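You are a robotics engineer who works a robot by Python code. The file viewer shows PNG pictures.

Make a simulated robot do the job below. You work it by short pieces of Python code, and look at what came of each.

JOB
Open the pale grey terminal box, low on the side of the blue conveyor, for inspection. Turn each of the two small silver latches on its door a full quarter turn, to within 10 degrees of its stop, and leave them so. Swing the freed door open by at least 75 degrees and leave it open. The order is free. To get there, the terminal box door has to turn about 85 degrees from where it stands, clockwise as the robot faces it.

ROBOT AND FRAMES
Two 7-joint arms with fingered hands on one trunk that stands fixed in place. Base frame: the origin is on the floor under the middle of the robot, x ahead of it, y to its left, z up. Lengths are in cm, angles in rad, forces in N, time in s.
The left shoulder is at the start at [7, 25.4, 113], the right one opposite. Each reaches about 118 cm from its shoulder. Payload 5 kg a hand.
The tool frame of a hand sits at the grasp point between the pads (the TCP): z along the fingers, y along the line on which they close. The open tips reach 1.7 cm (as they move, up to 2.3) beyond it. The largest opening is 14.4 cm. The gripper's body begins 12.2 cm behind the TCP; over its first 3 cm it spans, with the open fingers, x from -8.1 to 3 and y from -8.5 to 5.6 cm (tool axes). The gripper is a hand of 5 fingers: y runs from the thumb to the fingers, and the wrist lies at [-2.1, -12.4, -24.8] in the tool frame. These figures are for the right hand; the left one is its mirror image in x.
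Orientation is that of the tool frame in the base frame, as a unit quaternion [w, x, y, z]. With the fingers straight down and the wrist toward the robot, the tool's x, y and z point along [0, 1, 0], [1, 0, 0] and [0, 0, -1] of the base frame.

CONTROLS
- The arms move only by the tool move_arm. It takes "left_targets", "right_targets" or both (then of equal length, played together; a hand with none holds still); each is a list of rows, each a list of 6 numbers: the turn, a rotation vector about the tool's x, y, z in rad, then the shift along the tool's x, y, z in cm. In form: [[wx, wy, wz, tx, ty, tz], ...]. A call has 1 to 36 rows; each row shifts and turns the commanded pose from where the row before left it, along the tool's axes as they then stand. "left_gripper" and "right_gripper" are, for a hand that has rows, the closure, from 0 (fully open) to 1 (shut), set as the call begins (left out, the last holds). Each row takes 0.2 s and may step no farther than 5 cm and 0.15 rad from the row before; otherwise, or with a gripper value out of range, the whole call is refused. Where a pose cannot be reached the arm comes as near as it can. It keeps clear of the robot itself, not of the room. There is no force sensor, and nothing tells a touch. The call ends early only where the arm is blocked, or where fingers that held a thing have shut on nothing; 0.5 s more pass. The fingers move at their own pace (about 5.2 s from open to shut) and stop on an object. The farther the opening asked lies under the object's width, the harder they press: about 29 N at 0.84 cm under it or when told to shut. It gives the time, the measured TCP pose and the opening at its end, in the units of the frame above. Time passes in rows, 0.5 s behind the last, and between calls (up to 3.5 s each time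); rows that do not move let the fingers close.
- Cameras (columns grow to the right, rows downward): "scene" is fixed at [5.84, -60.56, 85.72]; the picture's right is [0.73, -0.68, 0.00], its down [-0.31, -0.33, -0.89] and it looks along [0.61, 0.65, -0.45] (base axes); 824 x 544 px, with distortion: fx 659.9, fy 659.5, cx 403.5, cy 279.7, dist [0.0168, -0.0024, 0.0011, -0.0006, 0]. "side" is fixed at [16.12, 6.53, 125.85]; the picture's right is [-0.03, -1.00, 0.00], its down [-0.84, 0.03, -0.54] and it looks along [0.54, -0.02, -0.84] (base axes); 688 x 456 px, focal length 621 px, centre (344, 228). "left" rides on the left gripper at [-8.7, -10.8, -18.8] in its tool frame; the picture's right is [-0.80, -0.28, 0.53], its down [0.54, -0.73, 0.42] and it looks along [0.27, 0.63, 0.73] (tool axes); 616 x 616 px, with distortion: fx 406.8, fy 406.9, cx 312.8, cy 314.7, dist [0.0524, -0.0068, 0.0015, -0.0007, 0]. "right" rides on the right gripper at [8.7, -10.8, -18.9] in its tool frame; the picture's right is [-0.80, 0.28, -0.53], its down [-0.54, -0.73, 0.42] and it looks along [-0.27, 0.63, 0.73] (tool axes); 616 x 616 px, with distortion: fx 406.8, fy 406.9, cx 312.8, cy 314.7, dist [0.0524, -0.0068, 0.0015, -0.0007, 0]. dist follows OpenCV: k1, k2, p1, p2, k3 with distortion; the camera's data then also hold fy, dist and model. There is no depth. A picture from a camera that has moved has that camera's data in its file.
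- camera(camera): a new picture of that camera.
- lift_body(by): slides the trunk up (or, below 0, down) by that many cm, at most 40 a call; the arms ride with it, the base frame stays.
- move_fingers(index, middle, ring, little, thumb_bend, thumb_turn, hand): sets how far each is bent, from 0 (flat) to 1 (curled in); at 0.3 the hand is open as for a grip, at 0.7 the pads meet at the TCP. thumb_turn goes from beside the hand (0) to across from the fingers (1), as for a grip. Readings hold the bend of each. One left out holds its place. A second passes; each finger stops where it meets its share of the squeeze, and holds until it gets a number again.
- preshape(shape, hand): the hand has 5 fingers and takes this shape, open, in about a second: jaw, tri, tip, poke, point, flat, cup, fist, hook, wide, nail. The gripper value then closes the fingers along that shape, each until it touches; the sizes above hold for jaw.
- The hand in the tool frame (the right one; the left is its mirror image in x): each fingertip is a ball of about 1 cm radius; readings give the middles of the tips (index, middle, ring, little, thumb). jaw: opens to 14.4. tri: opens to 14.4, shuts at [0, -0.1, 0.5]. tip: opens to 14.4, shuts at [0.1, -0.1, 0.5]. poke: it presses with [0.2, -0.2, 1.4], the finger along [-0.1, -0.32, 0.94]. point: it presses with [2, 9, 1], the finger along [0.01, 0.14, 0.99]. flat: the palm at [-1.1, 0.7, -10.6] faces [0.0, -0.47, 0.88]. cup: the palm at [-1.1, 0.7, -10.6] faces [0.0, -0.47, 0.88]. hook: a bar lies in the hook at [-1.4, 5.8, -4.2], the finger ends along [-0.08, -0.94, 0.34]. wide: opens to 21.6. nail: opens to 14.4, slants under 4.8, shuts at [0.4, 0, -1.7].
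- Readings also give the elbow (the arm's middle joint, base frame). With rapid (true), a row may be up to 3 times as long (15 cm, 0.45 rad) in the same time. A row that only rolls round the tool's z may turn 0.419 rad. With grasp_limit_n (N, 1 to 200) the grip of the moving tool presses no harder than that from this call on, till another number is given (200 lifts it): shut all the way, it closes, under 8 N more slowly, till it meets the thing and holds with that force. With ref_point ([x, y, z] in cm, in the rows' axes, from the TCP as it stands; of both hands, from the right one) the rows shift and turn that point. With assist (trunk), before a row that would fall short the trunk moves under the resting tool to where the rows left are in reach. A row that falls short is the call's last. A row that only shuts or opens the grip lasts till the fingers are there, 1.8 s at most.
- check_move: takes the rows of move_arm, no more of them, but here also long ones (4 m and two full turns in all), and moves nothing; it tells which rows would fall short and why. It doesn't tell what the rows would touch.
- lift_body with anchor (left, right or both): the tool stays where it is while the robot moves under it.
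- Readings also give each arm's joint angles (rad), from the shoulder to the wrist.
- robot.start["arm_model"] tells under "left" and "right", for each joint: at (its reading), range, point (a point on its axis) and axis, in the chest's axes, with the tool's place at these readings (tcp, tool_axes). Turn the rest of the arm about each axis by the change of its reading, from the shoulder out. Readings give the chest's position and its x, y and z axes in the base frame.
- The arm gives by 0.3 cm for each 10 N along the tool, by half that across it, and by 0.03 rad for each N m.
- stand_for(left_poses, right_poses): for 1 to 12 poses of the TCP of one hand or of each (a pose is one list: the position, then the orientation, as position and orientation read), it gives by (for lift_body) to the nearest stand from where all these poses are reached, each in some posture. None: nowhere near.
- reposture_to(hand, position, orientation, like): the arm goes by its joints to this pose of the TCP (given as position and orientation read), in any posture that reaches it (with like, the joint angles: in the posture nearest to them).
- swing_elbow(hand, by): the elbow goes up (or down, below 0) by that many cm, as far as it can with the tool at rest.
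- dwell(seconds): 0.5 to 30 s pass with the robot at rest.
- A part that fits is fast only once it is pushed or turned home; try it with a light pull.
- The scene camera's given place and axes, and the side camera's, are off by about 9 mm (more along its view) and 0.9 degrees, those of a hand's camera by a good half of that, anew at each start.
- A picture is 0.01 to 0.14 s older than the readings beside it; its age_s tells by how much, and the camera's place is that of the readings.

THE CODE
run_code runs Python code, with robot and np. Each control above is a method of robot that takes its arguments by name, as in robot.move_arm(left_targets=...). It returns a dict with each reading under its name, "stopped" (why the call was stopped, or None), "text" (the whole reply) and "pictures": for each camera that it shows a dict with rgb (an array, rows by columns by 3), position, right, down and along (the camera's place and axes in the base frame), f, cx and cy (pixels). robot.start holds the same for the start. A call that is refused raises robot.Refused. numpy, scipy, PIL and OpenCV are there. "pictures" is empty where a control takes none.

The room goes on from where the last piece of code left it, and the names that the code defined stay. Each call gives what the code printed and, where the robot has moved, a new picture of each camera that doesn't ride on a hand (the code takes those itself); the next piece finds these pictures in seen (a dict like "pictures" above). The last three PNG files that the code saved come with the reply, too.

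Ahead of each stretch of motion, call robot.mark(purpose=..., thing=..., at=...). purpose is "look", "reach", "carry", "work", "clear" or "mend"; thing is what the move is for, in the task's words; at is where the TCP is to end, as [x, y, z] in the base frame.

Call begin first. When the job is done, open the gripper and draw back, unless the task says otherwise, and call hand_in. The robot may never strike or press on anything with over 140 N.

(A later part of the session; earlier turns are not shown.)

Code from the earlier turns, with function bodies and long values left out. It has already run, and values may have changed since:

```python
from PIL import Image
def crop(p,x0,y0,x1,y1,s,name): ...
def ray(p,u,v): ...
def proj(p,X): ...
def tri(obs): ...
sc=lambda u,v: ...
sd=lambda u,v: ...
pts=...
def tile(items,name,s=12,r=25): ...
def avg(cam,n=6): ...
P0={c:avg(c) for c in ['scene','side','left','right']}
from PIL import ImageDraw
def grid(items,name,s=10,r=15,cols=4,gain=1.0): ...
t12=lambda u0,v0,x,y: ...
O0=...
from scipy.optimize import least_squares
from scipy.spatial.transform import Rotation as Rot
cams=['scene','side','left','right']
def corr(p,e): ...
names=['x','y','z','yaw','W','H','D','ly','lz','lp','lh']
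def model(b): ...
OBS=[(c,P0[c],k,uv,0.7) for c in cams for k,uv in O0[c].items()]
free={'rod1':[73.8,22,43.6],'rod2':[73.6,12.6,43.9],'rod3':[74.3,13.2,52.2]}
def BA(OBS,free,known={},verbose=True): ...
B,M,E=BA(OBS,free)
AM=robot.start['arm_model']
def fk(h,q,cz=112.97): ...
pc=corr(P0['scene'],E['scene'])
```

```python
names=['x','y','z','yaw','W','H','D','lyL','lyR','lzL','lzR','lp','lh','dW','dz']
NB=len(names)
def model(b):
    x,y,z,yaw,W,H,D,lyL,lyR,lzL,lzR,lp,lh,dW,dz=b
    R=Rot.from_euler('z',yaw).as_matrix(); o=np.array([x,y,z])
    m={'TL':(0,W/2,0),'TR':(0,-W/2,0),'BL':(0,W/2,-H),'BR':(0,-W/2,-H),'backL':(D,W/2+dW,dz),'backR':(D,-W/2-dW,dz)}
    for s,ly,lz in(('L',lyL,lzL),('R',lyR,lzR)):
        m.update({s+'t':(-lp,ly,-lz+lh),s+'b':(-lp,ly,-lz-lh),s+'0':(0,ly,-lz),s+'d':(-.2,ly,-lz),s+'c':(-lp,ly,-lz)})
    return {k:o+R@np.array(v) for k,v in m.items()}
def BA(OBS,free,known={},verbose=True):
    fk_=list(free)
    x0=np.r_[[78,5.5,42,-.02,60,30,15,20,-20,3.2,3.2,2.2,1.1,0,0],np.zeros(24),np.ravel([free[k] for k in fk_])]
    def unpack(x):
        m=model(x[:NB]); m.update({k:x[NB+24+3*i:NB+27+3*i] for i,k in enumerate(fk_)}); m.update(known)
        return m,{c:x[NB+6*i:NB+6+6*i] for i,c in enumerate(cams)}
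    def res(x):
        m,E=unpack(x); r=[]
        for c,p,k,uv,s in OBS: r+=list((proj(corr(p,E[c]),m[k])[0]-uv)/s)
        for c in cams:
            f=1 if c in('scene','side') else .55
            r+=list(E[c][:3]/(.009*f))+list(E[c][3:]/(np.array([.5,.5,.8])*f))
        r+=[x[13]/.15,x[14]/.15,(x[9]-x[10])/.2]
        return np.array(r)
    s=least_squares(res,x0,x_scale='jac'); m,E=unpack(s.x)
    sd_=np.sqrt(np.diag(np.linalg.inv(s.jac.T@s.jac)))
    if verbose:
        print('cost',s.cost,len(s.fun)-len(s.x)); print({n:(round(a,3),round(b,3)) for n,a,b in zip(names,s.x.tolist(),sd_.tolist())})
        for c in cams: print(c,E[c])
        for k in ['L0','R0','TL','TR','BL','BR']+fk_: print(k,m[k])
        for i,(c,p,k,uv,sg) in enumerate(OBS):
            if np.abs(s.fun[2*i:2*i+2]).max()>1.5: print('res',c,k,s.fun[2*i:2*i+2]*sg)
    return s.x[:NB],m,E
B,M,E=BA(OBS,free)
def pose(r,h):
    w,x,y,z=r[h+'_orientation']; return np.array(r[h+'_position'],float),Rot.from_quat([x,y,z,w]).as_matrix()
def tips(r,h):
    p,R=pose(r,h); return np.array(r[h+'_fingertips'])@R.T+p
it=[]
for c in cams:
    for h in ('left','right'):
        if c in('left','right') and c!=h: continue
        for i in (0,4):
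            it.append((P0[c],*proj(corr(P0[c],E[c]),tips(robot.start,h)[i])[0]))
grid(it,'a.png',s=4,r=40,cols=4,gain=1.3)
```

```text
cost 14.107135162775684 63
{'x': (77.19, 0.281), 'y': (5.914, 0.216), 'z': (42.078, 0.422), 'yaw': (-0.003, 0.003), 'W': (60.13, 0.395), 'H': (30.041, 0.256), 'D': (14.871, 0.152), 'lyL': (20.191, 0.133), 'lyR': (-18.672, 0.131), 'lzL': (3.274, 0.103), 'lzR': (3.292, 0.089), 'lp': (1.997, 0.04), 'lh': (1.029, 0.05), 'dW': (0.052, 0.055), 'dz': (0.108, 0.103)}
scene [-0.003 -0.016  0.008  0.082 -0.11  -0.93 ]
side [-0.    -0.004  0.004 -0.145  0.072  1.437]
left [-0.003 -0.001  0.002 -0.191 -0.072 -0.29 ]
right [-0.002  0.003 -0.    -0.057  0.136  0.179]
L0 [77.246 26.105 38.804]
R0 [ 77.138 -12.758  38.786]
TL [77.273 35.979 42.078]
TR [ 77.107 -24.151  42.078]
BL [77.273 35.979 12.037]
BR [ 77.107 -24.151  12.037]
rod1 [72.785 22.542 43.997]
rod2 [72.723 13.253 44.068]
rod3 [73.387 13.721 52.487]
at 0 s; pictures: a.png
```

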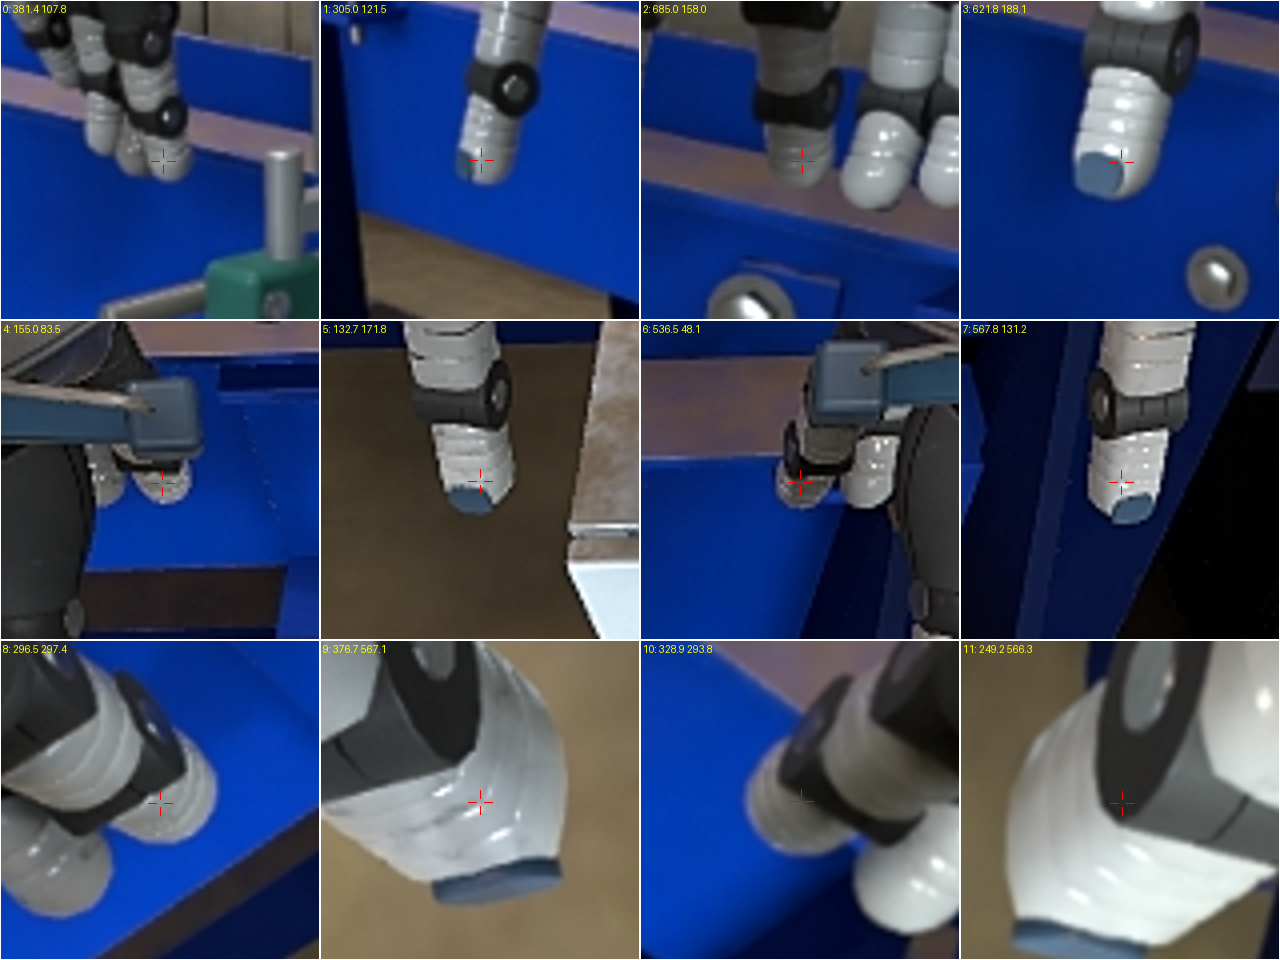

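```python
from scipy.spatial.transform import Slerp
rad=np.radians
X_,Y_,Z_=np.eye(3)
def rot(ax,deg): return Rot.from_rotvec(np.asarray(ax,float)/np.linalg.norm(ax)*rad(deg)).as_matrix()
def ori(z,y):
    z=np.asarray(z,float);z=z/np.linalg.norm(z);y=np.asarray(y,float);y=y-z*(y@z);y/=np.linalg.norm(y)
    return np.array([np.cross(y,z),y,z]).T
def pl(p,R):
    x,y,z,w=Rot.from_matrix(R).as_quat(); return [float(a) for a in [*p,w,x,y,z]]
def rows(start,poses):
    p,R=start; out=[]
    for p2,R2 in poses:
        out.append([float(a) for a in np.r_[Rot.from_matrix(R.T@R2).as_rotvec(),R.T@(p2-p)]]); p,R=p2,R2
    return out
def ease(n,a=.25):
    t=(np.arange(n)+.5)/n; v=np.minimum(1,np.minimum(t,1-t)/a); v=np.sin(v*np.pi/2); return np.cumsum(v)/v.sum()
def bez(ps,s):
    ps=[np.asarray(p,float) for p in ps]
    while len(ps)>1: ps=[a+(b-a)*s for a,b in zip(ps,ps[1:])]
    return ps[0]
def path(a,b,n,via=[],rs=(0,1)):
    w=Rot.from_matrix(a[1].T@b[1]).as_rotvec()
    return [(bez([a[0],*via,b[0]],s),a[1]@Rot.from_rotvec(w*np.clip((s-rs[0])/(rs[1]-rs[0]),0,1)).as_matrix()) for s in ease(n)]
al=15
zt=[np.cos(rad(al)),0,-np.sin(rad(al))]
RG={'left':ori(zt,Y_),'right':ori(zt,-Y_)}
HG=np.array([78.,0,11.5])
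def door(phi,p,R=np.eye(3)):
    Q=rot(Y_,-phi); return HG+Q@(np.asarray(p)-HG),Q@R
gL=M['L0']-2*X_; gR=M['R0']-2*X_
Rdown=ori(-Z_,X_)
def edge(phi,yaw,dl,y=30.5):
    return door(phi,[78,y,39.5],rot(X_,-yaw)@Rdown@rot(X_,dl))
for a in [(25,25,0),(90,25,35)]: print(edge(*a))
LP=[(gL,rot(X_,a)@RG['left']) for a in(0,45,90,110)]+[edge(25,25,5),edge(60,25,20),edge(90,25,35)]
RP=[(gR,rot(X_,a)@RG['right']) for a in(0,45,90,110)]+[door(25,gR,rot(X_,90)@RG['right'])]
print(robot.stand_for(left_poses=[pl(*a) for a in LP])['text'])
print(robot.stand_for(left_poses=[pl(*a) for a in LP[:4]])['text'])
print(robot.stand_for(right_poses=[pl(*a) for a in RP])['text'])
def ik(h,q0,tp,cz,w=0.3):
    rg=np.array(AM[h]['range'])
    def f(q):
        p,R,_,_=fk(h,q,cz); return np.r_[p-tp[0],30*Rot.from_matrix(R.T@tp[1]).as_rotvec(),w*(q-q0)]
    s=least_squares(f,np.clip(q0,rg[:,0]+.03,rg[:,1]-.03),bounds=(rg[:,0]+.02,rg[:,1]-.02)); return s.x,np.linalg.norm(s.fun[:6])
CMD={h:pose(robot.start,h) for h in('left','right')}
DZ=22
preL=(gL-8*RG['left'][:,2]+DZ*Z_,RG['left']); preR=(np.array([64,-24,42+DZ]),RG['right'])
for h,pre,PP in(('left',preL,LP),('right',preR,RP)):
    q=np.array(robot.start[h+'_joint angles'])
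    for tp in path(CMD[h],pre,10): q,e=ik(h,q,tp,113)
    print(h,'pre',q,round(e,2),fk(h,q)[2][[3,5]].ravel())
    cur=(pre[0]-DZ*Z_,pre[1])
    for t in PP:
        for tp in path(cur,t,6): q,e=ik(h,q,tp,113-DZ)
        cur=t; print(h,q,round(e,2),fk(h,q,113-DZ)[2][[3,5]].ravel())
pL=path(CMD['left'],preL,20,via=[[68,33,61.5]]); pR=path(CMD['right'],preR,20)
print(robot.check_move(left_targets=rows(CMD['left'],pL),right_targets=rows(CMD['right'],pR))['text'])
```

```text
(array([66.167, 30.5  , 36.877]), array([[ 0.179,  0.906,  0.383],
       [ 0.906,  0.   , -0.423],
       [-0.383,  0.423, -0.821]]))
(array([50. , 30.5, 11.5]), array([[ 0.423,  0.52 ,  0.742],
       [ 0.906, -0.242, -0.346],
       [-0.   ,  0.819, -0.574]]))
by: None
by: None
by: -20.0
left pre [-0.237 -0.381  0.058  1.862 -1.492 -0.547  2.598] 0.0 [ 0.088  8.035 69.899 42.982 13.682 67.212]
left [-0.061 -0.345  0.093  1.662 -1.529 -0.577  2.664] 0.0 [ 7.691  9.745 46.762 50.71  13.68  43.169]
left [-0.019 -0.066 -0.16   1.398 -2.156 -0.926  2.833] 0.0 [ 9.498 21.625 44.328 50.71  14.234 33.105]
left [ 0.045  0.131 -0.29   1.204 -2.555 -1.106  2.619] 0.0 [12.391 30.367 44.718 50.71  21.741 26.379]
left [ 0.06   0.218 -0.332  1.18  -2.71  -1.103  2.475] 0.0 [12.97  34.28  45.391 50.71  26.254 25.636]
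left [-0.132  0.33   0.145  1.891 -2.247  0.831  2.982] 0.0 [ 4.553 40.901 46.863 47.402 43.346 52.948]
left [-0.409  0.121  0.296  1.719 -1.371  0.688  1.674] 0.0 [-8.423 31.932 47.198 31.292 44.089 34.793]
left [-0.229 -0.013  0.502  1.116 -1.048  1.158  0.818] 0.0 [-0.727 26.369 44.756 26.009 44.04  15.567]
right pre [-0.106  0.309 -0.607  1.933 -1.145 -1.355  2.838] 0.0 [  4.994 -37.823  67.773  39.477 -11.566  68.343]
right [ 0.142  0.073 -0.672  1.54  -1.203 -1.343  2.895] 0.0 [ 16.282 -26.712  45.074  50.615  -0.324  43.159]
right [ 0.014 -0.023 -0.385  1.777 -0.683 -1.085  2.982] 0.0 [ 10.84  -23.076  44.338  50.615  -7.056  50.67 ]
right [-0.046 -0.042 -0.148  1.854  0.081 -0.898  2.982] 0.0 [  8.247 -22.991  44.196  50.615 -17.129  51.221]
right [-0.058 -0.009 -0.087  1.821  0.467 -0.806  2.982] 0.0 [  7.699 -24.78   44.123  50.615 -21.119  48.976]
right [-0.331  0.009 -0.189  1.753  0.25  -0.08   2.722] 0.0 [ -5.054 -25.258  45.661  36.394 -17.13   35.926]
every row is in reach
left fingertips at the last pose, as now bent (base frame): [[68.2, 34.2, 63.7], [67.7, 34.3, 61.3], [66.5, 34.4, 59.2], [63.4, 34.1, 57.8], [67.8, 17.8, 62.9]]
right fingertips at the last pose, as now bent (base frame): [[64.6, -32.2, 64.9], [64.0, -32.3, 62.5], [62.8, -32.4, 60.4], [59.7, -32.1, 59.0], [64.1, -15.8, 64.1]]
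at 0 s; pictures: scene, side
```

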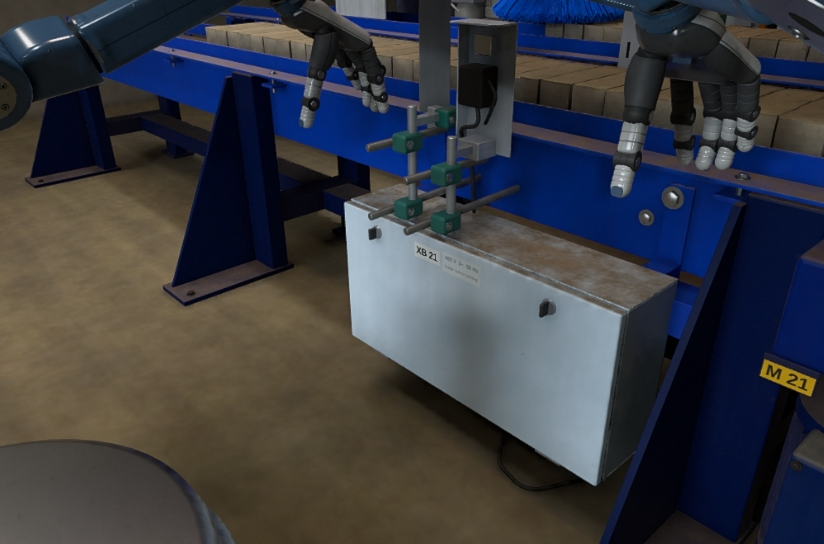

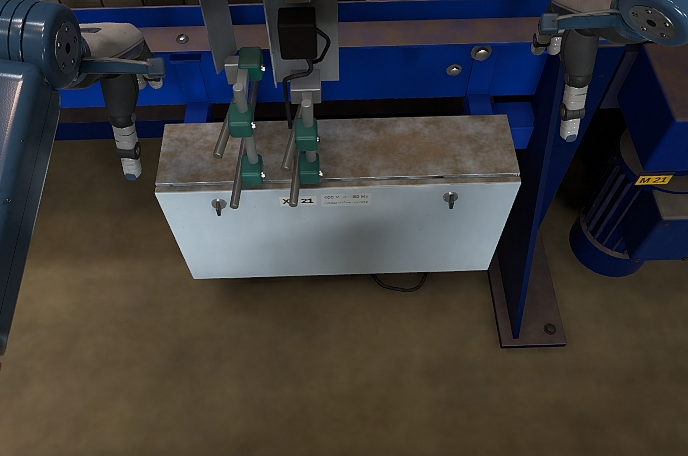

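```python
for a in (0,30,45,60,75,90,110): print('L roll',a,robot.stand_for(left_poses=[pl(gL,rot(X_,a)@RG['left'])])['text'])
for a in [(25,25,5),(60,25,20),(90,25,35),(90,25,45),(90,40,45),(90,40,55),(80,40,45)]: print('edge',a,robot.stand_for(left_poses=[pl(*edge(*a))])['text'])
for a in (0,30,45,60,75,90,110): print('L thumb-left roll',a,robot.stand_for(left_poses=[pl(gL,rot(X_,a)@RG['right'])])['text'])
for a in (-90,0,45,90,110): print('R on left latch',a,robot.stand_for(right_poses=[pl(gL,rot(X_,a)@RG['right'])])['text'])
for a in (-90,0,45,90,110): print('R on right latch',a,robot.stand_for(right_poses=[pl(gR,rot(X_,a)@RG['right'])])['text'])
```

```text
L roll 0 by: -10.0
L roll 30 by: -10.0
L roll 45 by: -10.0
L roll 60 by: -20.0
L roll 75 by: -20.0
L roll 90 by: -20.0
L roll 110 by: -20.0
edge (25, 25, 5) by: -10.0
edge (60, 25, 20) by: -20.0
edge (90, 25, 35) by: -20.0
edge (90, 25, 45) by: -20.0
edge (90, 40, 45) by: -20.0
edge (90, 40, 55) by: -20.0
edge (80, 40, 45) by: -20.0
L thumb-left roll 0 by: -10.0
L thumb-left roll 30 by: -10.0
L thumb-left roll 45 by: -10.0
L thumb-left roll 60 by: -10.0
L thumb-left roll 75 by: -10.0
L thumb-left roll 90 by: -10.0
L thumb-left roll 110 by: -10.0
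R on left latch -90 by: None
R on left latch 0 by: None
R on left latch 45 by: -20.0
R on left latch 90 by: -20.0
R on left latch 110 by: -20.0
R on right latch -90 by: -20.0
R on right latch 0 by: -20.0
R on right latch 45 by: -10.0
R on right latch 90 by: -10.0
R on right latch 110 by: -10.0
at 0 s; pictures: scene, side
```

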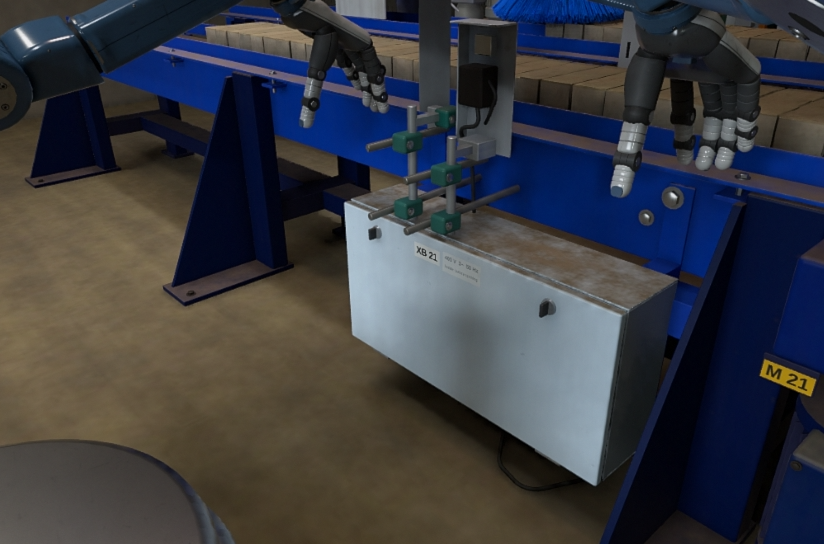

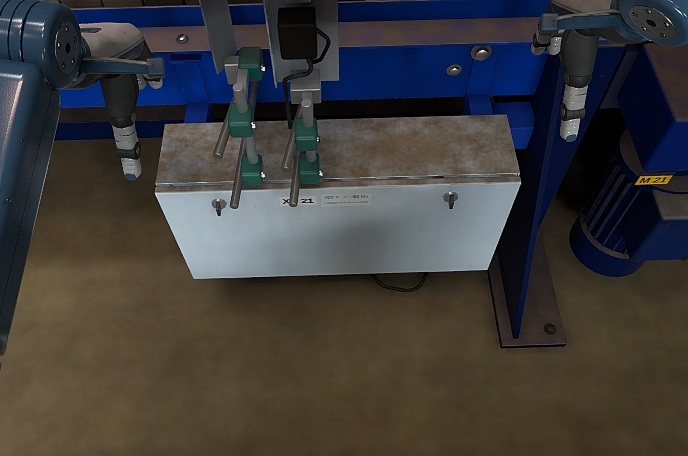

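```python
def sols(h,tp,cz,q2s=(0.1,0.4,0.7)):
    out=[]
    rg=np.array(AM[h]['range'])
    for q2 in q2s:
        found=[]
        for q5,q6,q7 in [(a,b,c) for a in(-2,0,2) for b in(-1,1) for c in(-1.5,1.5)]:
            def f(q):
                p,R,_,_=fk(h,q,cz); return np.r_[p-tp[0],30*Rot.from_matrix(R.T@tp[1]).as_rotvec(),30*(q[1]-q2)]
            s=least_squares(f,[0,q2,-.4,1.6,q5,q6,q7],method='lm',max_nfev=200)
            q=(s.x+np.pi)%(2*np.pi)-np.pi
            if s.cost<1e-3 and q[3]>0 and abs(q[2])<2.5 and not any(np.abs(q-g).max()<.05 for g in found): found.append(q)
        out+=sorted(found,key=lambda q:q[5])
    return out
import time;t0=time.time()
def show(h,lab,tp,cz=92,q2s=(0.15,0.5)):
    for q in sols(h,tp,cz,q2s): print(h,lab,q.round(2),fk(h,q,cz)[2][3].round(0))
for a in (0,45,100): show('left',a,(gL,rot(X_,a)@RG['left']))
for a in [(25,25,5),(90,25,35)]: show('left',a,edge(*a))
for a in (-90,-45,0,45,100): show('right',a,(gR,rot(X_,a)@RG['right']))
show('right','pull',door(25,gR,rot(X_,90)@RG['right']))
print(time.time()-t0)
for aa in ((0,90),(30,90),(45,90),(60,90),(90,110)): print(aa,robot.stand_for(left_poses=[pl(gL,rot(X_,a)@RG['left']) for a in aa])['text'])
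```

```text
left 0 [ 0.02  0.15 -0.41  1.64 -1.18 -1.1   2.85] [11. 31. 46.]
left 0 [ 0.02  0.15 -0.41  1.64  1.96  1.1  -0.3 ] [11. 31. 46.]
left 0 [ 0.33  0.5  -0.99  1.64 -0.82 -1.51  3.12] [22. 45. 52.]
left 0 [ 0.33  0.5  -0.99  1.64  2.32  1.51 -0.02] [22. 45. 52.]
left 45 [ 0.06  0.15 -0.46  1.37 -1.83 -1.16  2.74] [13. 31. 46.]
left 45 [ 0.06  0.15 -0.46  1.37  1.31  1.16 -0.4 ] [13. 31. 46.]
left 45 [ 0.72  0.5  -1.7   1.37 -0.86 -1.91  2.91] [35. 45. 59.]
left 45 [ 0.56  0.5  -1.45  1.37 -1.05 -1.8   2.82] [30. 45. 56.]
left 45 [ 0.56  0.5  -1.45  1.37  2.09  1.79 -0.32] [30. 45. 56.]
left 100 [ 0.06  0.15 -0.28  1.15 -2.68 -1.13  2.58] [13. 31. 46.]
left 100 [ 0.06  0.15 -0.28  1.15  0.46  1.13 -0.56] [13. 31. 46.]
left 100 [ 0.39  0.5  -1.19  1.15 -1.82 -1.52  2.26] [24. 45. 53.]
left 100 [ 0.39  0.5  -1.19  1.15  1.32  1.52 -0.89] [24. 45. 53.]
left 100 [ 0.78  0.5  -1.96  1.15  1.88  1.9  -0.87] [36. 45. 61.]
left (25, 25, 5) [-0.1   0.15  0.28  1.87  0.87 -0.97 -0.34] [ 6. 33. 46.]
left (25, 25, 5) [-0.1   0.15  0.28  1.87 -2.27  0.97  2.8 ] [ 6. 33. 46.]
left (25, 25, 5) [-0.15  0.5   0.    1.87  0.9  -0.67 -0.01] [ 4. 48. 51.]
left (25, 25, 5) [-0.15  0.5   0.    1.87 -2.24  0.67  3.13] [ 4. 48. 51.]
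left (90, 25, 35) [-0.27  0.15  0.21  1.07  2.45 -1.04 -2.48] [-2. 33. 47.]
left (90, 25, 35) [-0.27  0.15  0.21  1.07 -0.69  1.04  0.66] [-2. 33. 47.]
left (90, 25, 35) [-0.23  0.5  -0.45  1.07 -2.96 -0.94 -2.92] [ 1. 46. 51.]
left (90, 25, 35) [-0.23  0.5  -0.45  1.07  0.18  0.94  0.22] [ 1. 46. 51.]
right -90 [ 0.21  0.15 -0.77  1.08 -2.17 -1.36  2.33] [ 19. -30.  47.]
right -90 [ 0.21  0.15 -0.77  1.08  0.97  1.36 -0.82] [ 19. -30.  47.]
right -90 [ 0.96  0.15 -2.37  1.08  2.45  2.15 -0.71] [ 44. -30.  63.]
right -45 [ 0.28  0.15 -0.93  1.24 -1.55 -1.53  2.65] [ 22. -30.  48.]
right -45 [ 0.28  0.15 -0.93  1.24  1.59  1.53 -0.49] [ 22. -30.  48.]
right 0 [ 0.21  0.15 -0.8   1.52 -1.1  -1.44  2.96] [ 19. -30.  47.]
right 0 [ 0.21  0.15 -0.8   1.52  2.04  1.44 -0.18] [ 19. -30.  47.]
right 45 [ 0.1   0.15 -0.57  1.76 -0.61 -1.19 -3.1 ] [ 15. -31.  46.]
right 45 [ 0.1   0.15 -0.57  1.76  2.53  1.19  0.04] [ 15. -31.  46.]
right 45 [ 0.56  0.5  -1.24  1.76 -0.28 -1.46 -2.55] [ 31. -45.  56.]
right 45 [ 0.56  0.5  -1.24  1.76  2.86  1.46  0.6 ] [ 31. -45.  56.]
right 100 [-0.02  0.15 -0.27  1.82  0.23 -0.78 -3.05] [  9. -32.  46.]
right 100 [-0.02  0.15 -0.27  1.82 -2.91  0.78  0.09] [  9. -32.  46.]
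right 100 [ 0.17  0.5  -0.67  1.82  0.08 -0.72 -2.43] [ 17. -46.  51.]
right 100 [ 0.17  0.5  -0.67  1.82 -3.06  0.72  0.71] [ 17. -46.  51.]
right pull [-0.29  0.15 -0.33  1.73 -1.13 -0.14 -2.06] [ -3. -31.  47.]
right pull [-0.29  0.15 -0.33  1.73  2.01  0.14  1.09] [ -3. -31.  47.]
right pull [-0.06  0.5  -0.8   1.73 -1.24 -0.57 -1.57] [  7. -46.  50.]
right pull [-0.06  0.5  -0.79  1.73  1.9   0.57  1.57] [  7. -46.  50.]
3.778625249862671
(0, 90) by: None
(30, 90) by: None
(45, 90) by: None
(60, 90) by: -20.0
(90, 110) by: -20.0
at 0 s; pictures: scene, side
```

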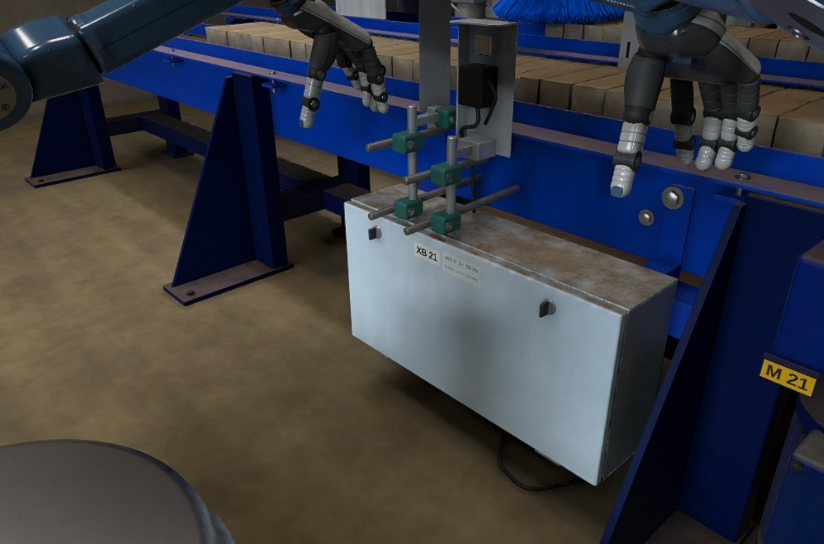

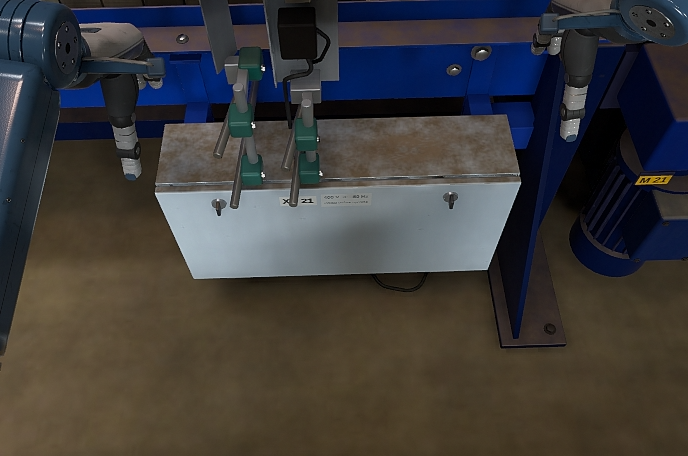

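```python
force=pl(gL,rot(X_,90)@RG['left'])
def RGf(s,al): return ori([np.cos(rad(al)),0,-np.sin(rad(al))],s*Y_)
for al_ in (0,8,15,25,35):
    print(al_,[robot.stand_for(left_poses=[force,pl(gL,rot(X_,a)@RGf(1,al_))])['by'] for a in (-180,-135,-90,-45,0,20,45,70,100)])
up=lambda t:(t[0]+21*Z_,t[1])
seq=[up((gL-8*RG['left'][:,2],RG['left']))]+[up((gL,rot(X_,a)@RG['left'])) for a in(0,45,90,110)]
r=robot.check_move(left_targets=rows(CMD['left'],seq)); print({k:v for k,v in r.items() if k!='pictures'})
seq=[up((gR-8*RG['right'][:,2],RG['right']))]+[up((gR,rot(X_,a)@RG['right'])) for a in(0,45,90,110)]
print(robot.check_move(right_targets=rows(CMD['right'],seq))['text'])
```

```text
0 [-20.0, -20.0, -20.0, -20.0, -20.0, None, -20.0, -20.0, -20.0]
8 [-20.0, -20.0, -20.0, -20.0, -20.0, -20.0, -20.0, -20.0, -20.0]
15 [-20.0, -20.0, -20.0, -20.0, None, None, None, -20.0, -20.0]
25 [-20.0, -20.0, -20.0, -20.0, -20.0, None, -20.0, -20.0, -20.0]
35 [-20.0, -20.0, -20.0, -20.0, -20.0, None, None, -20.0, -20.0]
{'stopped': None, 'text': 'every row is in reach\nleft fingertips at the last pose, as now bent (base frame): [[76.0, 22.6, 67.3], [75.4, 24.9, 68.2], [74.2, 26.8, 69.0], [71.0, 28.2, 69.2], [75.6, 29.0, 52.2]]', 'every row is in reach': '', 'left fingertips at the last pose, as now bent (base frame)': [[76.0, 22.6, 67.3], [75.4, 24.9, 68.2], [74.2, 26.8, 69.0], [71.0, 28.2, 69.2], [75.6, 29.0, 52.2]]}
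every row is in reach
right fingertips at the last pose, as now bent (base frame): [[75.7, -10.7, 52.1], [75.1, -8.4, 52.9], [74.0, -6.4, 53.5], [70.9, -5.2, 54.3], [75.3, -15.6, 67.8]]
at 0 s; pictures: scene, side
```

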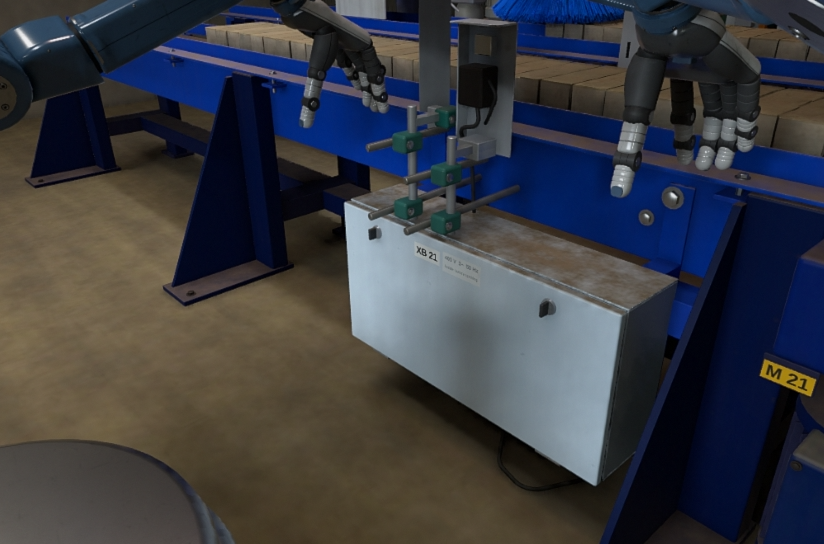

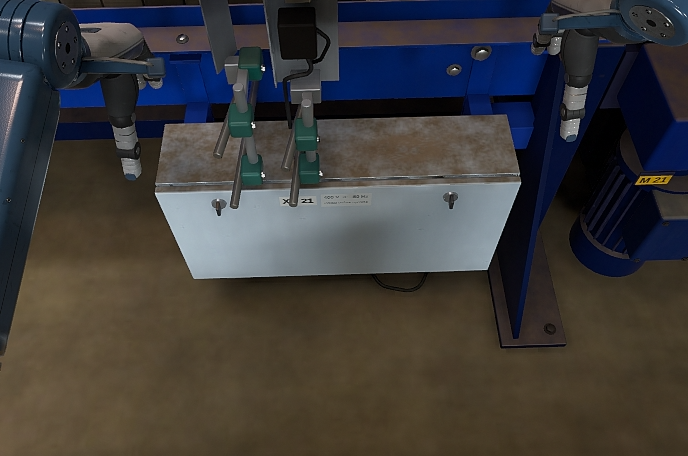

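```python
def ikq2(h,tp,cz,q2,q0):
    def f(q):
        p,R,_,_=fk(h,q,cz); return np.r_[p-tp[0],30*Rot.from_matrix(R.T@tp[1]).as_rotvec(),30*(q[1]-q2)]
    s=least_squares(f,q0,method='lm'); return s.x,s.cost
for al_ in (-10,0,8,15,30):
    for q2 in (0.0,0.15):
        q=np.array([0.21,0.15,-0.8,1.52,-1.1,-1.44,2.96]); o=[]
        for tp in [(gR,rot(X_,a)@RGf(-1,al_)) for a in (0,30,60,90,110)]+[door(f,gR,rot(X_,90)@RGf(-1,al_)) for f in (10,20)]:
            q,c=ikq2('right',tp,92,q2,q); o.append(q[4:].round(2).tolist())
        print('R',al_,q2,o)
for al_ in (0,15,30):
    for q2 in (0.15,0.35):
        q=np.array([0.02,0.15,-0.41,1.64,-1.18,-1.1,2.85]); o=[]
        for tp in [(gL,rot(X_,a)@RGf(1,al_)) for a in (0,30,60,90,110)]:
            q,c=ikq2('left',tp,92,q2,q); o.append(q[4:].round(2).tolist())
        print('L',al_,q2,o)
for a in (-180,-135,-90,-70): show('right',a,(gR,rot(X_,a)@RGf(-1,0)),q2s=(0.1,0.3))
for a in (-180,-135,-90,-70): show('left',a,(gL,rot(X_,a)@RGf(1,0)),q2s=(0.1,0.3))
```

```text
R -10 0.0 [[-1.69, -1.31, 3.54], [-1.32, -1.26, 3.68], [-0.95, -1.16, 3.78], [-0.54, -1.03, 3.84], [-0.22, -0.94, 3.85], [-0.79, -0.8, 4.03], [-1.21, -0.6, 4.43]]
R -10 0.15 [[-1.36, -1.54, 3.55], [-1.09, -1.47, 3.76], [-0.81, -1.32, 3.92], [-0.48, -1.12, 4.02], [-0.21, -0.97, 4.06], [-0.76, -0.93, 4.2], [-1.14, -0.77, 4.54]]
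R 0 0.0 [[-1.56, -1.23, 3.28], [-1.18, -1.16, 3.41], [-0.79, -1.05, 3.5], [-0.33, -0.92, 3.54], [0.02, -0.82, 3.54], [-0.54, -0.64, 3.69], [-1.01, -0.39, 4.13]]
R 0 0.15 [[-1.3, -1.45, 3.31], [-1.02, -1.35, 3.51], [-0.7, -1.18, 3.65], [-0.32, -0.98, 3.75], [-0.02, -0.82, 3.77], [-0.59, -0.74, 3.92], [-1.06, -0.54, 4.33]]
R 8 0.0 [[-1.42, -1.22, 3.07], [-1.04, -1.14, 3.18], [-0.61, -1.01, 3.26], [-0.12, -0.87, 3.28], [0.26, -0.78, 3.24], [-0.24, -0.57, 3.33], [-0.57, -0.25, 3.61]]
R 8 0.15 [[-1.21, -1.43, 3.12], [-0.91, -1.3, 3.3], [-0.56, -1.12, 3.43], [-0.14, -0.9, 3.5], [0.2, -0.74, 3.48], [-0.36, -0.62, 3.62], [-0.85, -0.37, 4.04]]
R 15 0.0 [[-1.29, -1.25, 2.89], [-0.9, -1.15, 2.99], [-0.45, -1.02, 3.04], [0.08, -0.87, 3.04], [0.48, -0.78, 2.98], [0.06, -0.57, 2.98], [0.12, -0.23, 2.87]]
R 15 0.15 [[-1.1, -1.44, 2.96], [-0.79, -1.29, 3.12], [-0.41, -1.09, 3.23], [0.05, -0.86, 3.26], [0.44, -0.71, 3.19], [-0.08, -0.57, 3.29], [-0.43, -0.26, 3.56]]
R 30 0.0 [[-1.04, -1.38, 2.55], [-0.61, -1.26, 2.61], [-0.11, -1.12, 2.63], [0.46, -0.98, 2.57], [0.87, -0.91, 2.48], [0.57, -0.72, 2.37], [0.9, -0.47, 1.97]]
R 30 0.15 [[-0.87, -1.55, 2.67], [-0.52, -1.36, 2.77], [-0.08, -1.13, 2.81], [0.47, -0.9, 2.75], [0.91, -0.78, 2.61], [0.51, -0.64, 2.59], [0.76, -0.35, 2.25]]
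L 0 0.15 [[-1.49, -1.08, 3.29], [-1.92, -1.11, 3.21], [-2.38, -1.09, 3.11], [-2.88, -1.04, 3.03], [-3.23, -0.98, 2.99]]
L 0 0.35 [[-1.24, -1.33, 3.35], [-1.58, -1.36, 3.16], [-1.98, -1.3, 2.96], [-2.44, -1.14, 2.8], [-2.78, -1.01, 2.73]]
L 15 0.15 [[-1.18, -1.1, 2.85], [-1.61, -1.15, 2.78], [-2.05, -1.17, 2.7], [-2.51, -1.14, 2.61], [-2.85, -1.1, 2.56]]
L 15 0.35 [[-1.0, -1.32, 2.97], [-1.34, -1.41, 2.81], [-1.68, -1.42, 2.62], [-2.09, -1.33, 2.43], [-2.41, -1.22, 2.33]]
L 30 0.15 [[-0.91, -1.25, 2.47], [-1.35, -1.31, 2.43], [-1.76, -1.36, 2.36], [-2.19, -1.38, 2.28], [-2.52, -1.36, 2.22]]
L 30 0.35 [[-0.75, -1.43, 2.64], [-1.09, -1.58, 2.53], [-1.37, -1.67, 2.37], [-1.69, -1.67, 2.17], [-1.99, -1.58, 2.04]]
right -180 [-0.06  0.1  -0.11  1.62  1.7  -0.53  3.1 ] [  7. -30.  45.]
right -180 [-0.06  0.1  -0.11  1.62 -1.44  0.53 -0.04] [  7. -30.  45.]
right -180 [-0.02  0.3  -0.33  1.62  2.04 -0.32  2.94] [  9. -38.  47.]
right -180 [-0.02  0.3  -0.33  1.62 -1.11  0.32 -0.2 ] [  9. -38.  47.]
right -135 [-0.01  0.1  -0.19  1.36  2.81 -0.75  2.71] [ 10. -30.  45.]
right -135 [-0.01  0.1  -0.19  1.36 -0.33  0.75 -0.43] [ 10. -30.  45.]
right -135 [ 0.06  0.3  -0.48  1.36 -2.96 -0.74  2.37] [ 13. -38.  47.]
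right -135 [ 0.06  0.3  -0.48  1.36  0.18  0.74 -0.77] [ 13. -38.  47.]
right -90 [ 0.09  0.1  -0.44  1.15 -2.67 -1.09  2.75] [ 14. -29.  46.]
right -90 [ 0.09  0.1  -0.44  1.15  0.47  1.09 -0.39] [ 14. -29.  46.]
right -90 [ 0.24  0.3  -0.89  1.15 -2.18 -1.27  2.53] [ 20. -37.  48.]
right -90 [ 0.24  0.3  -0.89  1.15  0.97  1.27 -0.62] [ 20. -37.  48.]
right -70 [ 0.13  0.1  -0.57  1.11 -2.33 -1.22  2.84] [ 16. -28.  46.]
right -70 [ 0.13  0.1  -0.57  1.11  0.81  1.22 -0.3 ] [ 16. -28.  46.]
right -70 [ 0.37  0.3  -1.14  1.11 -1.79 -1.51  2.68] [ 25. -36.  50.]
right -70 [ 0.37  0.3  -1.14  1.11  1.35  1.51 -0.46] [ 25. -36.  50.]
right -70 [ 0.8   0.3  -2.    1.11  2.07  1.95 -0.4 ] [ 39. -36.  59.]
left -180 [-0.05  0.1   0.18  1.58  1.7  -0.82  3.11] [ 8. 31. 45.]
left -180 [-0.05  0.1   0.18  1.58 -1.44  0.82 -0.03] [ 8. 31. 45.]
left -180 [-0.06  0.3  -0.03  1.58  1.96 -0.61  3.03] [ 8. 39. 47.]
left -180 [-0.06  0.3  -0.03  1.58 -1.18  0.61 -0.12] [ 8. 39. 47.]
left -135 [-0.07  0.1   0.09  1.8   0.82 -0.81 -3.04] [ 7. 30. 45.]
left -135 [-0.07  0.1   0.09  1.8  -2.32  0.81  0.1 ] [ 7. 30. 45.]
left -135 [-0.07  0.3  -0.09  1.8   0.81 -0.65 -2.82] [ 7. 39. 47.]
left -135 [-0.07  0.3  -0.09  1.8  -2.33  0.65  0.32] [ 7. 39. 47.]
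left -90 [-0.06  0.1  -0.11  1.86 -0.05 -0.87 -2.97] [ 8. 30. 45.]
left -90 [-0.06  0.1  -0.11  1.86  3.09  0.87  0.18] [ 8. 30. 45.]
left -90 [-0.01  0.3  -0.29  1.86 -0.08 -0.89 -2.68] [10. 38. 47.]
left -90 [-0.01  0.3  -0.29  1.86  3.06  0.89  0.46] [10. 38. 47.]
left -70 [-0.04  0.1  -0.2   1.82 -0.41 -0.91 -2.96] [ 8. 29. 45.]
left -70 [-0.04  0.1  -0.2   1.82  2.73  0.91  0.19] [ 8. 29. 45.]
left -70 [ 0.02  0.3  -0.4   1.82 -0.4  -1.   -2.7 ] [11. 38. 47.]
left -70 [ 0.02  0.3  -0.4   1.82  2.74  1.    0.44] [11. 38. 47.]
at 0 s; pictures: none, as the robot has not moved
```

```python
RG={'left':RGf(1,25),'right':RGf(-1,27)}
DZ=21
preL=(gL-10*RG['left'][:,2]+DZ*Z_,RG['left']); preR=(np.array([63,-25,45.+DZ]),RG['right'])
CMD={h:(pose(robot.start,h)[0],pose(robot.start,h)[1]) for h in('left','right')}
pL=path(CMD['left'],preL,20,via=[[68,33,61.5]]); pR=path(CMD['right'],preR,20)
LAST=robot.start
def rep(r,hs=('left','right')):
    global LAST; LAST=r
    print('t',r['t'],'stopped',r['stopped'],'chest',r['chest position'])
    for h in hs:
        p,R=pose(r,h); print(h,p,'err',p-CMD[h][0],np.degrees(Rot.from_matrix(R@CMD[h][1].T).as_rotvec()).round(1),'gap',r[h+'_finger_gap'],'\n  q',r[h+'_joint angles'],'elbow',r[h+'_elbow'],'\n  bend',r[h+'_bend'],r[h+'_fingertips'])
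def go(left=None,right=None,**kw):
    a={}
    if left: a['left_targets']=rows(CMD['left'],left)
    if right: a['right_targets']=rows(CMD['right'],right)
    r=robot.move_arm(**a,**kw)
    if left: CMD['left']=left[-1]
    if right: CMD['right']=right[-1]
    rep(r,[h for h,x in(('left',left),('right',right)) if x])
    if r['stopped']: print(r['text'])
    return r
def chk(left=None,right=None):
    a={}
    if left: a['left_targets']=rows(CMD['left'],left)
    if right: a['right_targets']=rows(CMD['right'],right)
    for k,v in a.items():
        v=np.array(v); print(k,len(v),'max turn',np.linalg.norm(v[:,:3],axis=1).max().round(3),'max step',np.linalg.norm(v[:,3:],axis=1).max().round(2))
    t=robot.check_move(**a)['text']; print(t); return t.startswith('every row')
if chk(pL,pR):
    robot.mark(purpose='reach',thing='left silver latch on the terminal box door',at=gL.round(1).tolist())
    robot.preshape(shape='tip',hand='left'); rep(robot.preshape(shape='tip',hand='right'))
    r=go(pL,pR,left_gripper=0.8,right_gripper=0.8)
    if not r['stopped'] and all(np.linalg.norm(pose(r,h)[0]-CMD[h][0])<1 for h in CMD):
        r=robot.lift_body(by=-DZ)
        for h in CMD: CMD[h]=(CMD[h][0]-DZ*Z_,CMD[h][1])
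        rep(r)
        P1={c:avg(c,4) for c in cams}; R1=r
        Image.fromarray(np.hstack([P1['left']['rgb'],P1['right']['rgb']])).save('a.png')
```

```text
left_targets 20 max turn 0.114 max step 0.91
right_targets 20 max turn 0.113 max step 1.04
every row is in reach
left fingertips at the last pose, as now bent (base frame): [[67.0, 34.2, 64.7], [66.1, 34.3, 62.4], [64.6, 34.4, 60.6], [61.2, 34.1, 59.7], [66.5, 17.8, 64.0]]
right fingertips at the last pose, as now bent (base frame): [[63.7, -33.2, 66.8], [62.7, -33.3, 64.5], [61.1, -33.4, 62.7], [57.8, -33.1, 62.0], [63.1, -16.8, 66.1]]
t 1.8 stopped None chest [0.5, -0.13, 112.97]
left [76.44 33.1  59.92] err [ 0.11 -0.08  0.02] [0. 0. 0.] gap 14.02 
  q [0.286, 0.356, -0.122, 1.728, 0.295, -1.319, 0.173] elbow [22.75, 41.24, 71.61] 
  bend [0.32, 0.93, 0.95, 0.96, 0.32, 0.97] [[0.02, 7.59, 0.59], [1.26, -0.54, -6.58], [3.59, -0.99, -7.82], [5.17, -1.17, -8.82], [-0.05, -8.33, 0.36]]
right [ 79.44 -24.9   61.58] err [-0.08 -0.06  0.04] [0. 0. 0.] gap 14.01 
  q [0.77, 0.749, -1.019, 1.688, 0.527, -1.133, 0.883] elbow [33.52, -55.28, 88.25] 
  bend [0.32, 0.9, 0.94, 0.93, 0.31, 0.97] [[-0.02, 7.61, 0.61], [-1.32, -0.46, -5.97], [-3.54, -0.98, -7.6], [-5.17, -1.28, -7.99], [0.01, -8.28, 0.31]]
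t 7.0 stopped None chest [0.42, -0.13, 112.93]
left [66.28 25.93 64.24] err [ 0.097 -0.175  0.21 ] [ 0.1 -0.2 -0.1] gap 3.34 
  q [-0.197, 0.007, -0.272, 1.99, -1.091, -1.093, 2.405] elbow [1.13, 24.92, 66.69] 
  bend [0.62, 0.93, 0.95, 0.96, 0.61, 1.0] [[-0.42, 2.37, 0.5], [1.48, -0.49, -6.51], [3.49, -1.0, -7.87], [5.17, -1.17, -8.82], [-0.01, -2.61, 0.45]]
right [ 62.81 -25.17  66.25] err [-0.19 -0.17  0.25] [0.  0.3 0.2] gap 3.22 
  q [-0.014, 0.429, -0.681, 2.1, -0.862, -1.595, 2.611] elbow [8.94, -42.97, 69.39] 
  bend [0.62, 0.93, 0.95, 0.96, 0.61, 1.0] [[0.45, 2.41, 0.64], [-1.6, -0.52, -6.7], [-3.51, -1.06, -7.78], [-5.2, -1.23, -8.65], [0.08, -2.59, 0.43]]
t 9.1 stopped None chest [0.31, 0.01, 100.56]
left [66.3  26.19 51.91] err [0.117 0.085 8.88 ] [ 0.1 -0.2 -0.1] gap 3.59 
  q [-0.195, 0.01, -0.274, 1.99, -1.087, -1.098, 2.405] elbow [1.25, 24.94, 54.01] 
  bend [0.62, 0.93, 0.95, 0.96, 0.61, 1.0] [[-0.96, 2.42, 0.48], [1.89, -0.5, -6.75], [3.57, -1.02, -7.78], [5.17, -1.17, -8.82], [-0.01, -2.61, 0.45]]
right [ 62.88 -25.2   54.07] err [-0.12 -0.2   9.07] [0.  0.3 0.2] gap 3.49 
  q [-0.012, 0.428, -0.677, 2.1, -0.862, -1.595, 2.606] elbow [9.16, -42.77, 57.21] 
  bend [0.62, 0.93, 0.95, 0.96, 0.61, 1.0] [[1.06, 2.43, 0.57], [-1.93, -0.48, -6.56], [-3.51, -1.06, -7.78], [-5.2, -1.23, -8.65], [0.08, -2.59, 0.43]]
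at 12 s; pictures: scene, side, a.png
```

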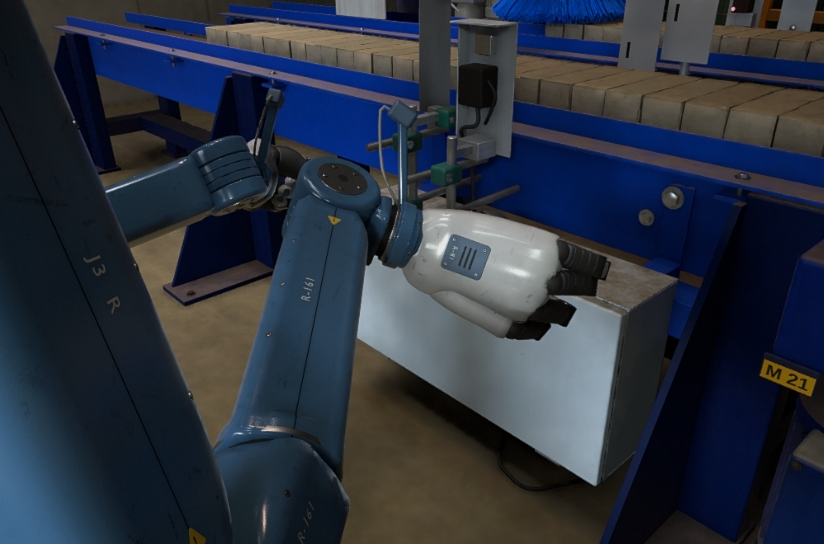

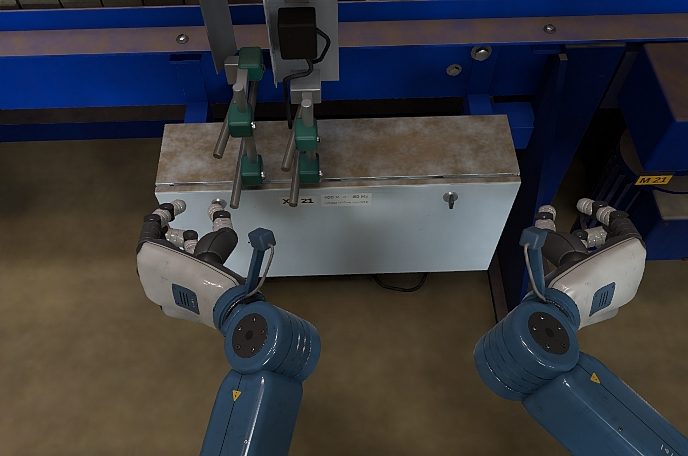

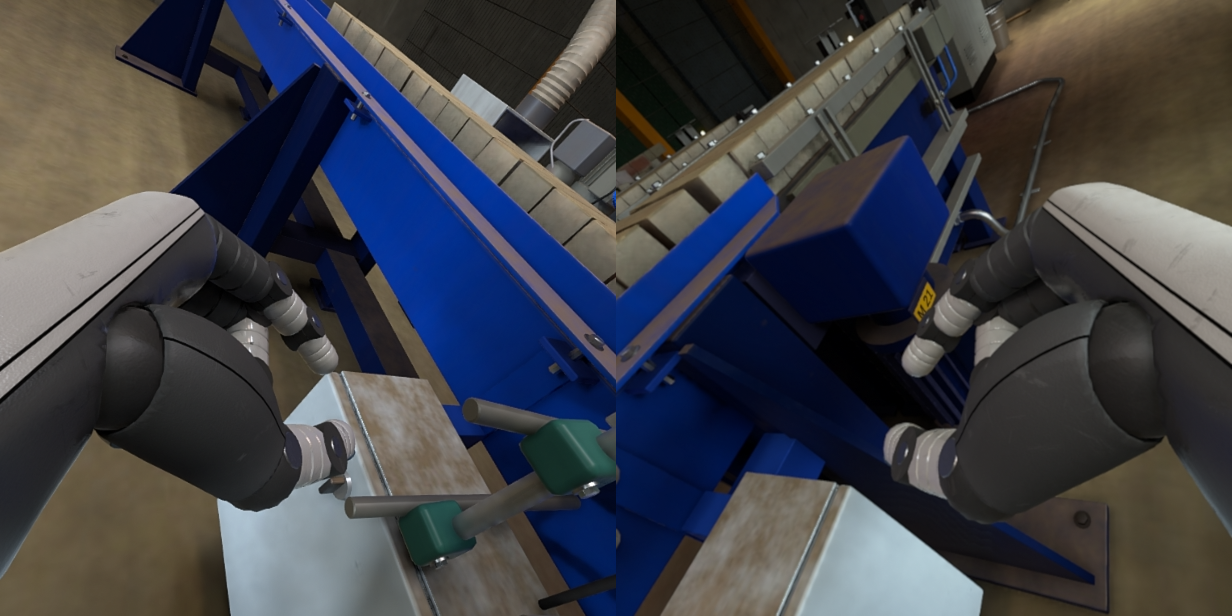

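```python
print(R1['text'])
r=robot.camera(camera='left'); print(r['text']); print({k:v for k,v in r['pictures']['left'].items() if k!='rgb'}); print(P1['left']['position'])
```

```text
t: 9.1
left_position: [66.3, 26.19, 51.91]
left_orientation: [0.539, 0.001, 0.843, 0.0]
left_finger_gap: 3.59
left_shape: tip
left_bend: [0.62, 0.93, 0.95, 0.96, 0.61, 1.0]
left_fingertips: [[-0.96, 2.42, 0.48], [1.89, -0.5, -6.75], [3.57, -1.02, -7.78], [5.17, -1.17, -8.82], [-0.01, -2.61, 0.45]]
left_joint angles: [-0.195, 0.01, -0.274, 1.99, -1.087, -1.098, 2.405]
left_elbow: [1.25, 24.94, 54.01]
left hand out of reach, approached as far as the arm can: row 1 (row 1: the arm would meet the robot's body; short by 8.6 cm and 0.0 rad)
right_position: [62.88, -25.2, 54.07]
right_orientation: [-0.001, 0.854, 0.001, 0.52]
right_finger_gap: 3.49
right_shape: tip
right_bend: [0.62, 0.93, 0.95, 0.96, 0.61, 1.0]
right_fingertips: [[1.06, 2.43, 0.57], [-1.93, -0.48, -6.56], [-3.51, -1.06, -7.78], [-5.2, -1.23, -8.65], [0.08, -2.59, 0.43]]
right_joint angles: [-0.012, 0.428, -0.677, 2.1, -0.862, -1.595, 2.606]
right_elbow: [9.16, -42.77, 57.21]
trunk travel left (down, up): [-10.4, 83.6]
chest position: [0.31, 0.01, 100.56]
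chest axes: [[1.0, 0.0, -0.0027], [0.0, 1.0, 0.0005], [0.0027, -0.0005, 1.0]]
taken
{'position': array([52.74, 15.3 , 67.5 ]), 'right': array([ 0.819, -0.285,  0.499]), 'down': array([ 0.157, -0.725, -0.671]), 'along': array([ 0.552,  0.628, -0.548]), 'f': 406.8, 'cx': 312.8, 'cy': 314.7, 'fy': 406.9, 'dist': array([ 0.052, -0.007,  0.002, -0.001,  0.   ]), 'model': 'radial', 'age_s': 0.038}
[52.74 15.3  67.5 ]
at 14 s; pictures: none, as the robot has not moved
```

```python
dz=112.93-100.56
CMD={'left':(preL[0]-dz*Z_,preL[1]),'right':(preR[0]-dz*Z_,preR[1])}
import re
for xy in [(0,22),(0,30),(0,35),(0,40),(20,20),(25,25),(30,30),(28,0),(34,0),(40,0)]:
    Rr=rot(Z_,np.degrees(np.arctan2(xy[1],xy[0])))@Rdown@rot(X_,35)
    seq=[(np.array([55,40,45.]),Rdown),(np.array([xy[0],xy[1],0])*(55/np.hypot(*xy))+25*Z_,Rr),(np.array([*xy,25.]),Rr)]
    print(xy,robot.check_move(left_targets=rows(CMD['left'],seq))['text'].split('\n')[0][:260])
it=[];labs=[]
for c,ks in (('left',['TL','BL','backL','rod1','Lt','Lb','Ld']),('right',['TR','BR','backR'])):
    for k in ks: it.append((P1[c],*proj(corr(P1[c],E[c]),M[k])[0])); labs.append((c,k))
grid(it,'a.png',cols=4); print(labs)
```

```text
(0, 22) left hand would fall short: row 3 (row 3: the arm would meet the robot's body; short by 13.0 cm and 0.0 rad; no clear posture reaches the last pose from here; with assist the robot looks for a place from which the rows are in reach)
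(0, 30) left hand would fall short: row 3 (row 3: the arm would meet the robot's body; short by 4.9 cm and 0.0 rad; no clear posture reaches the last pose from here; with assist the robot looks for a place from which the rows are in reach)
(0, 35) every row is in reach
(0, 40) every row is in reach
(20, 20) left hand would fall short: row 3 (row 3: the arm would meet the robot's body; short by 6.8 cm and 0.0 rad; no clear posture reaches the last pose from here; with assist the robot looks for a place from which the rows are in reach)
(25, 25) every row is in reach
(30, 30) every row is in reach
(28, 0) left hand would fall short: row 3 (row 3: the arm would meet the robot's body; short by 6.9 cm and 0.0 rad; no clear posture reaches the last pose from here; with assist the robot looks for a place from which the rows are in reach)
(34, 0) left hand would fall short: row 3 (row 3: the arm would meet the robot's body; short by 0.9 cm and 0.0 rad; no clear posture reaches the last pose from here; with assist the robot looks for a place from which the rows are in reach)
(40, 0) every row is in reach
[('left', 'TL'), ('left', 'BL'), ('left', 'backL'), ('left', 'rod1'), ('left', 'Lt'), ('left', 'Lb'), ('left', 'Ld'), ('right', 'TR'), ('right', 'BR'), ('right', 'backR')]
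at 17 s; pictures: scene, side, a.png
```

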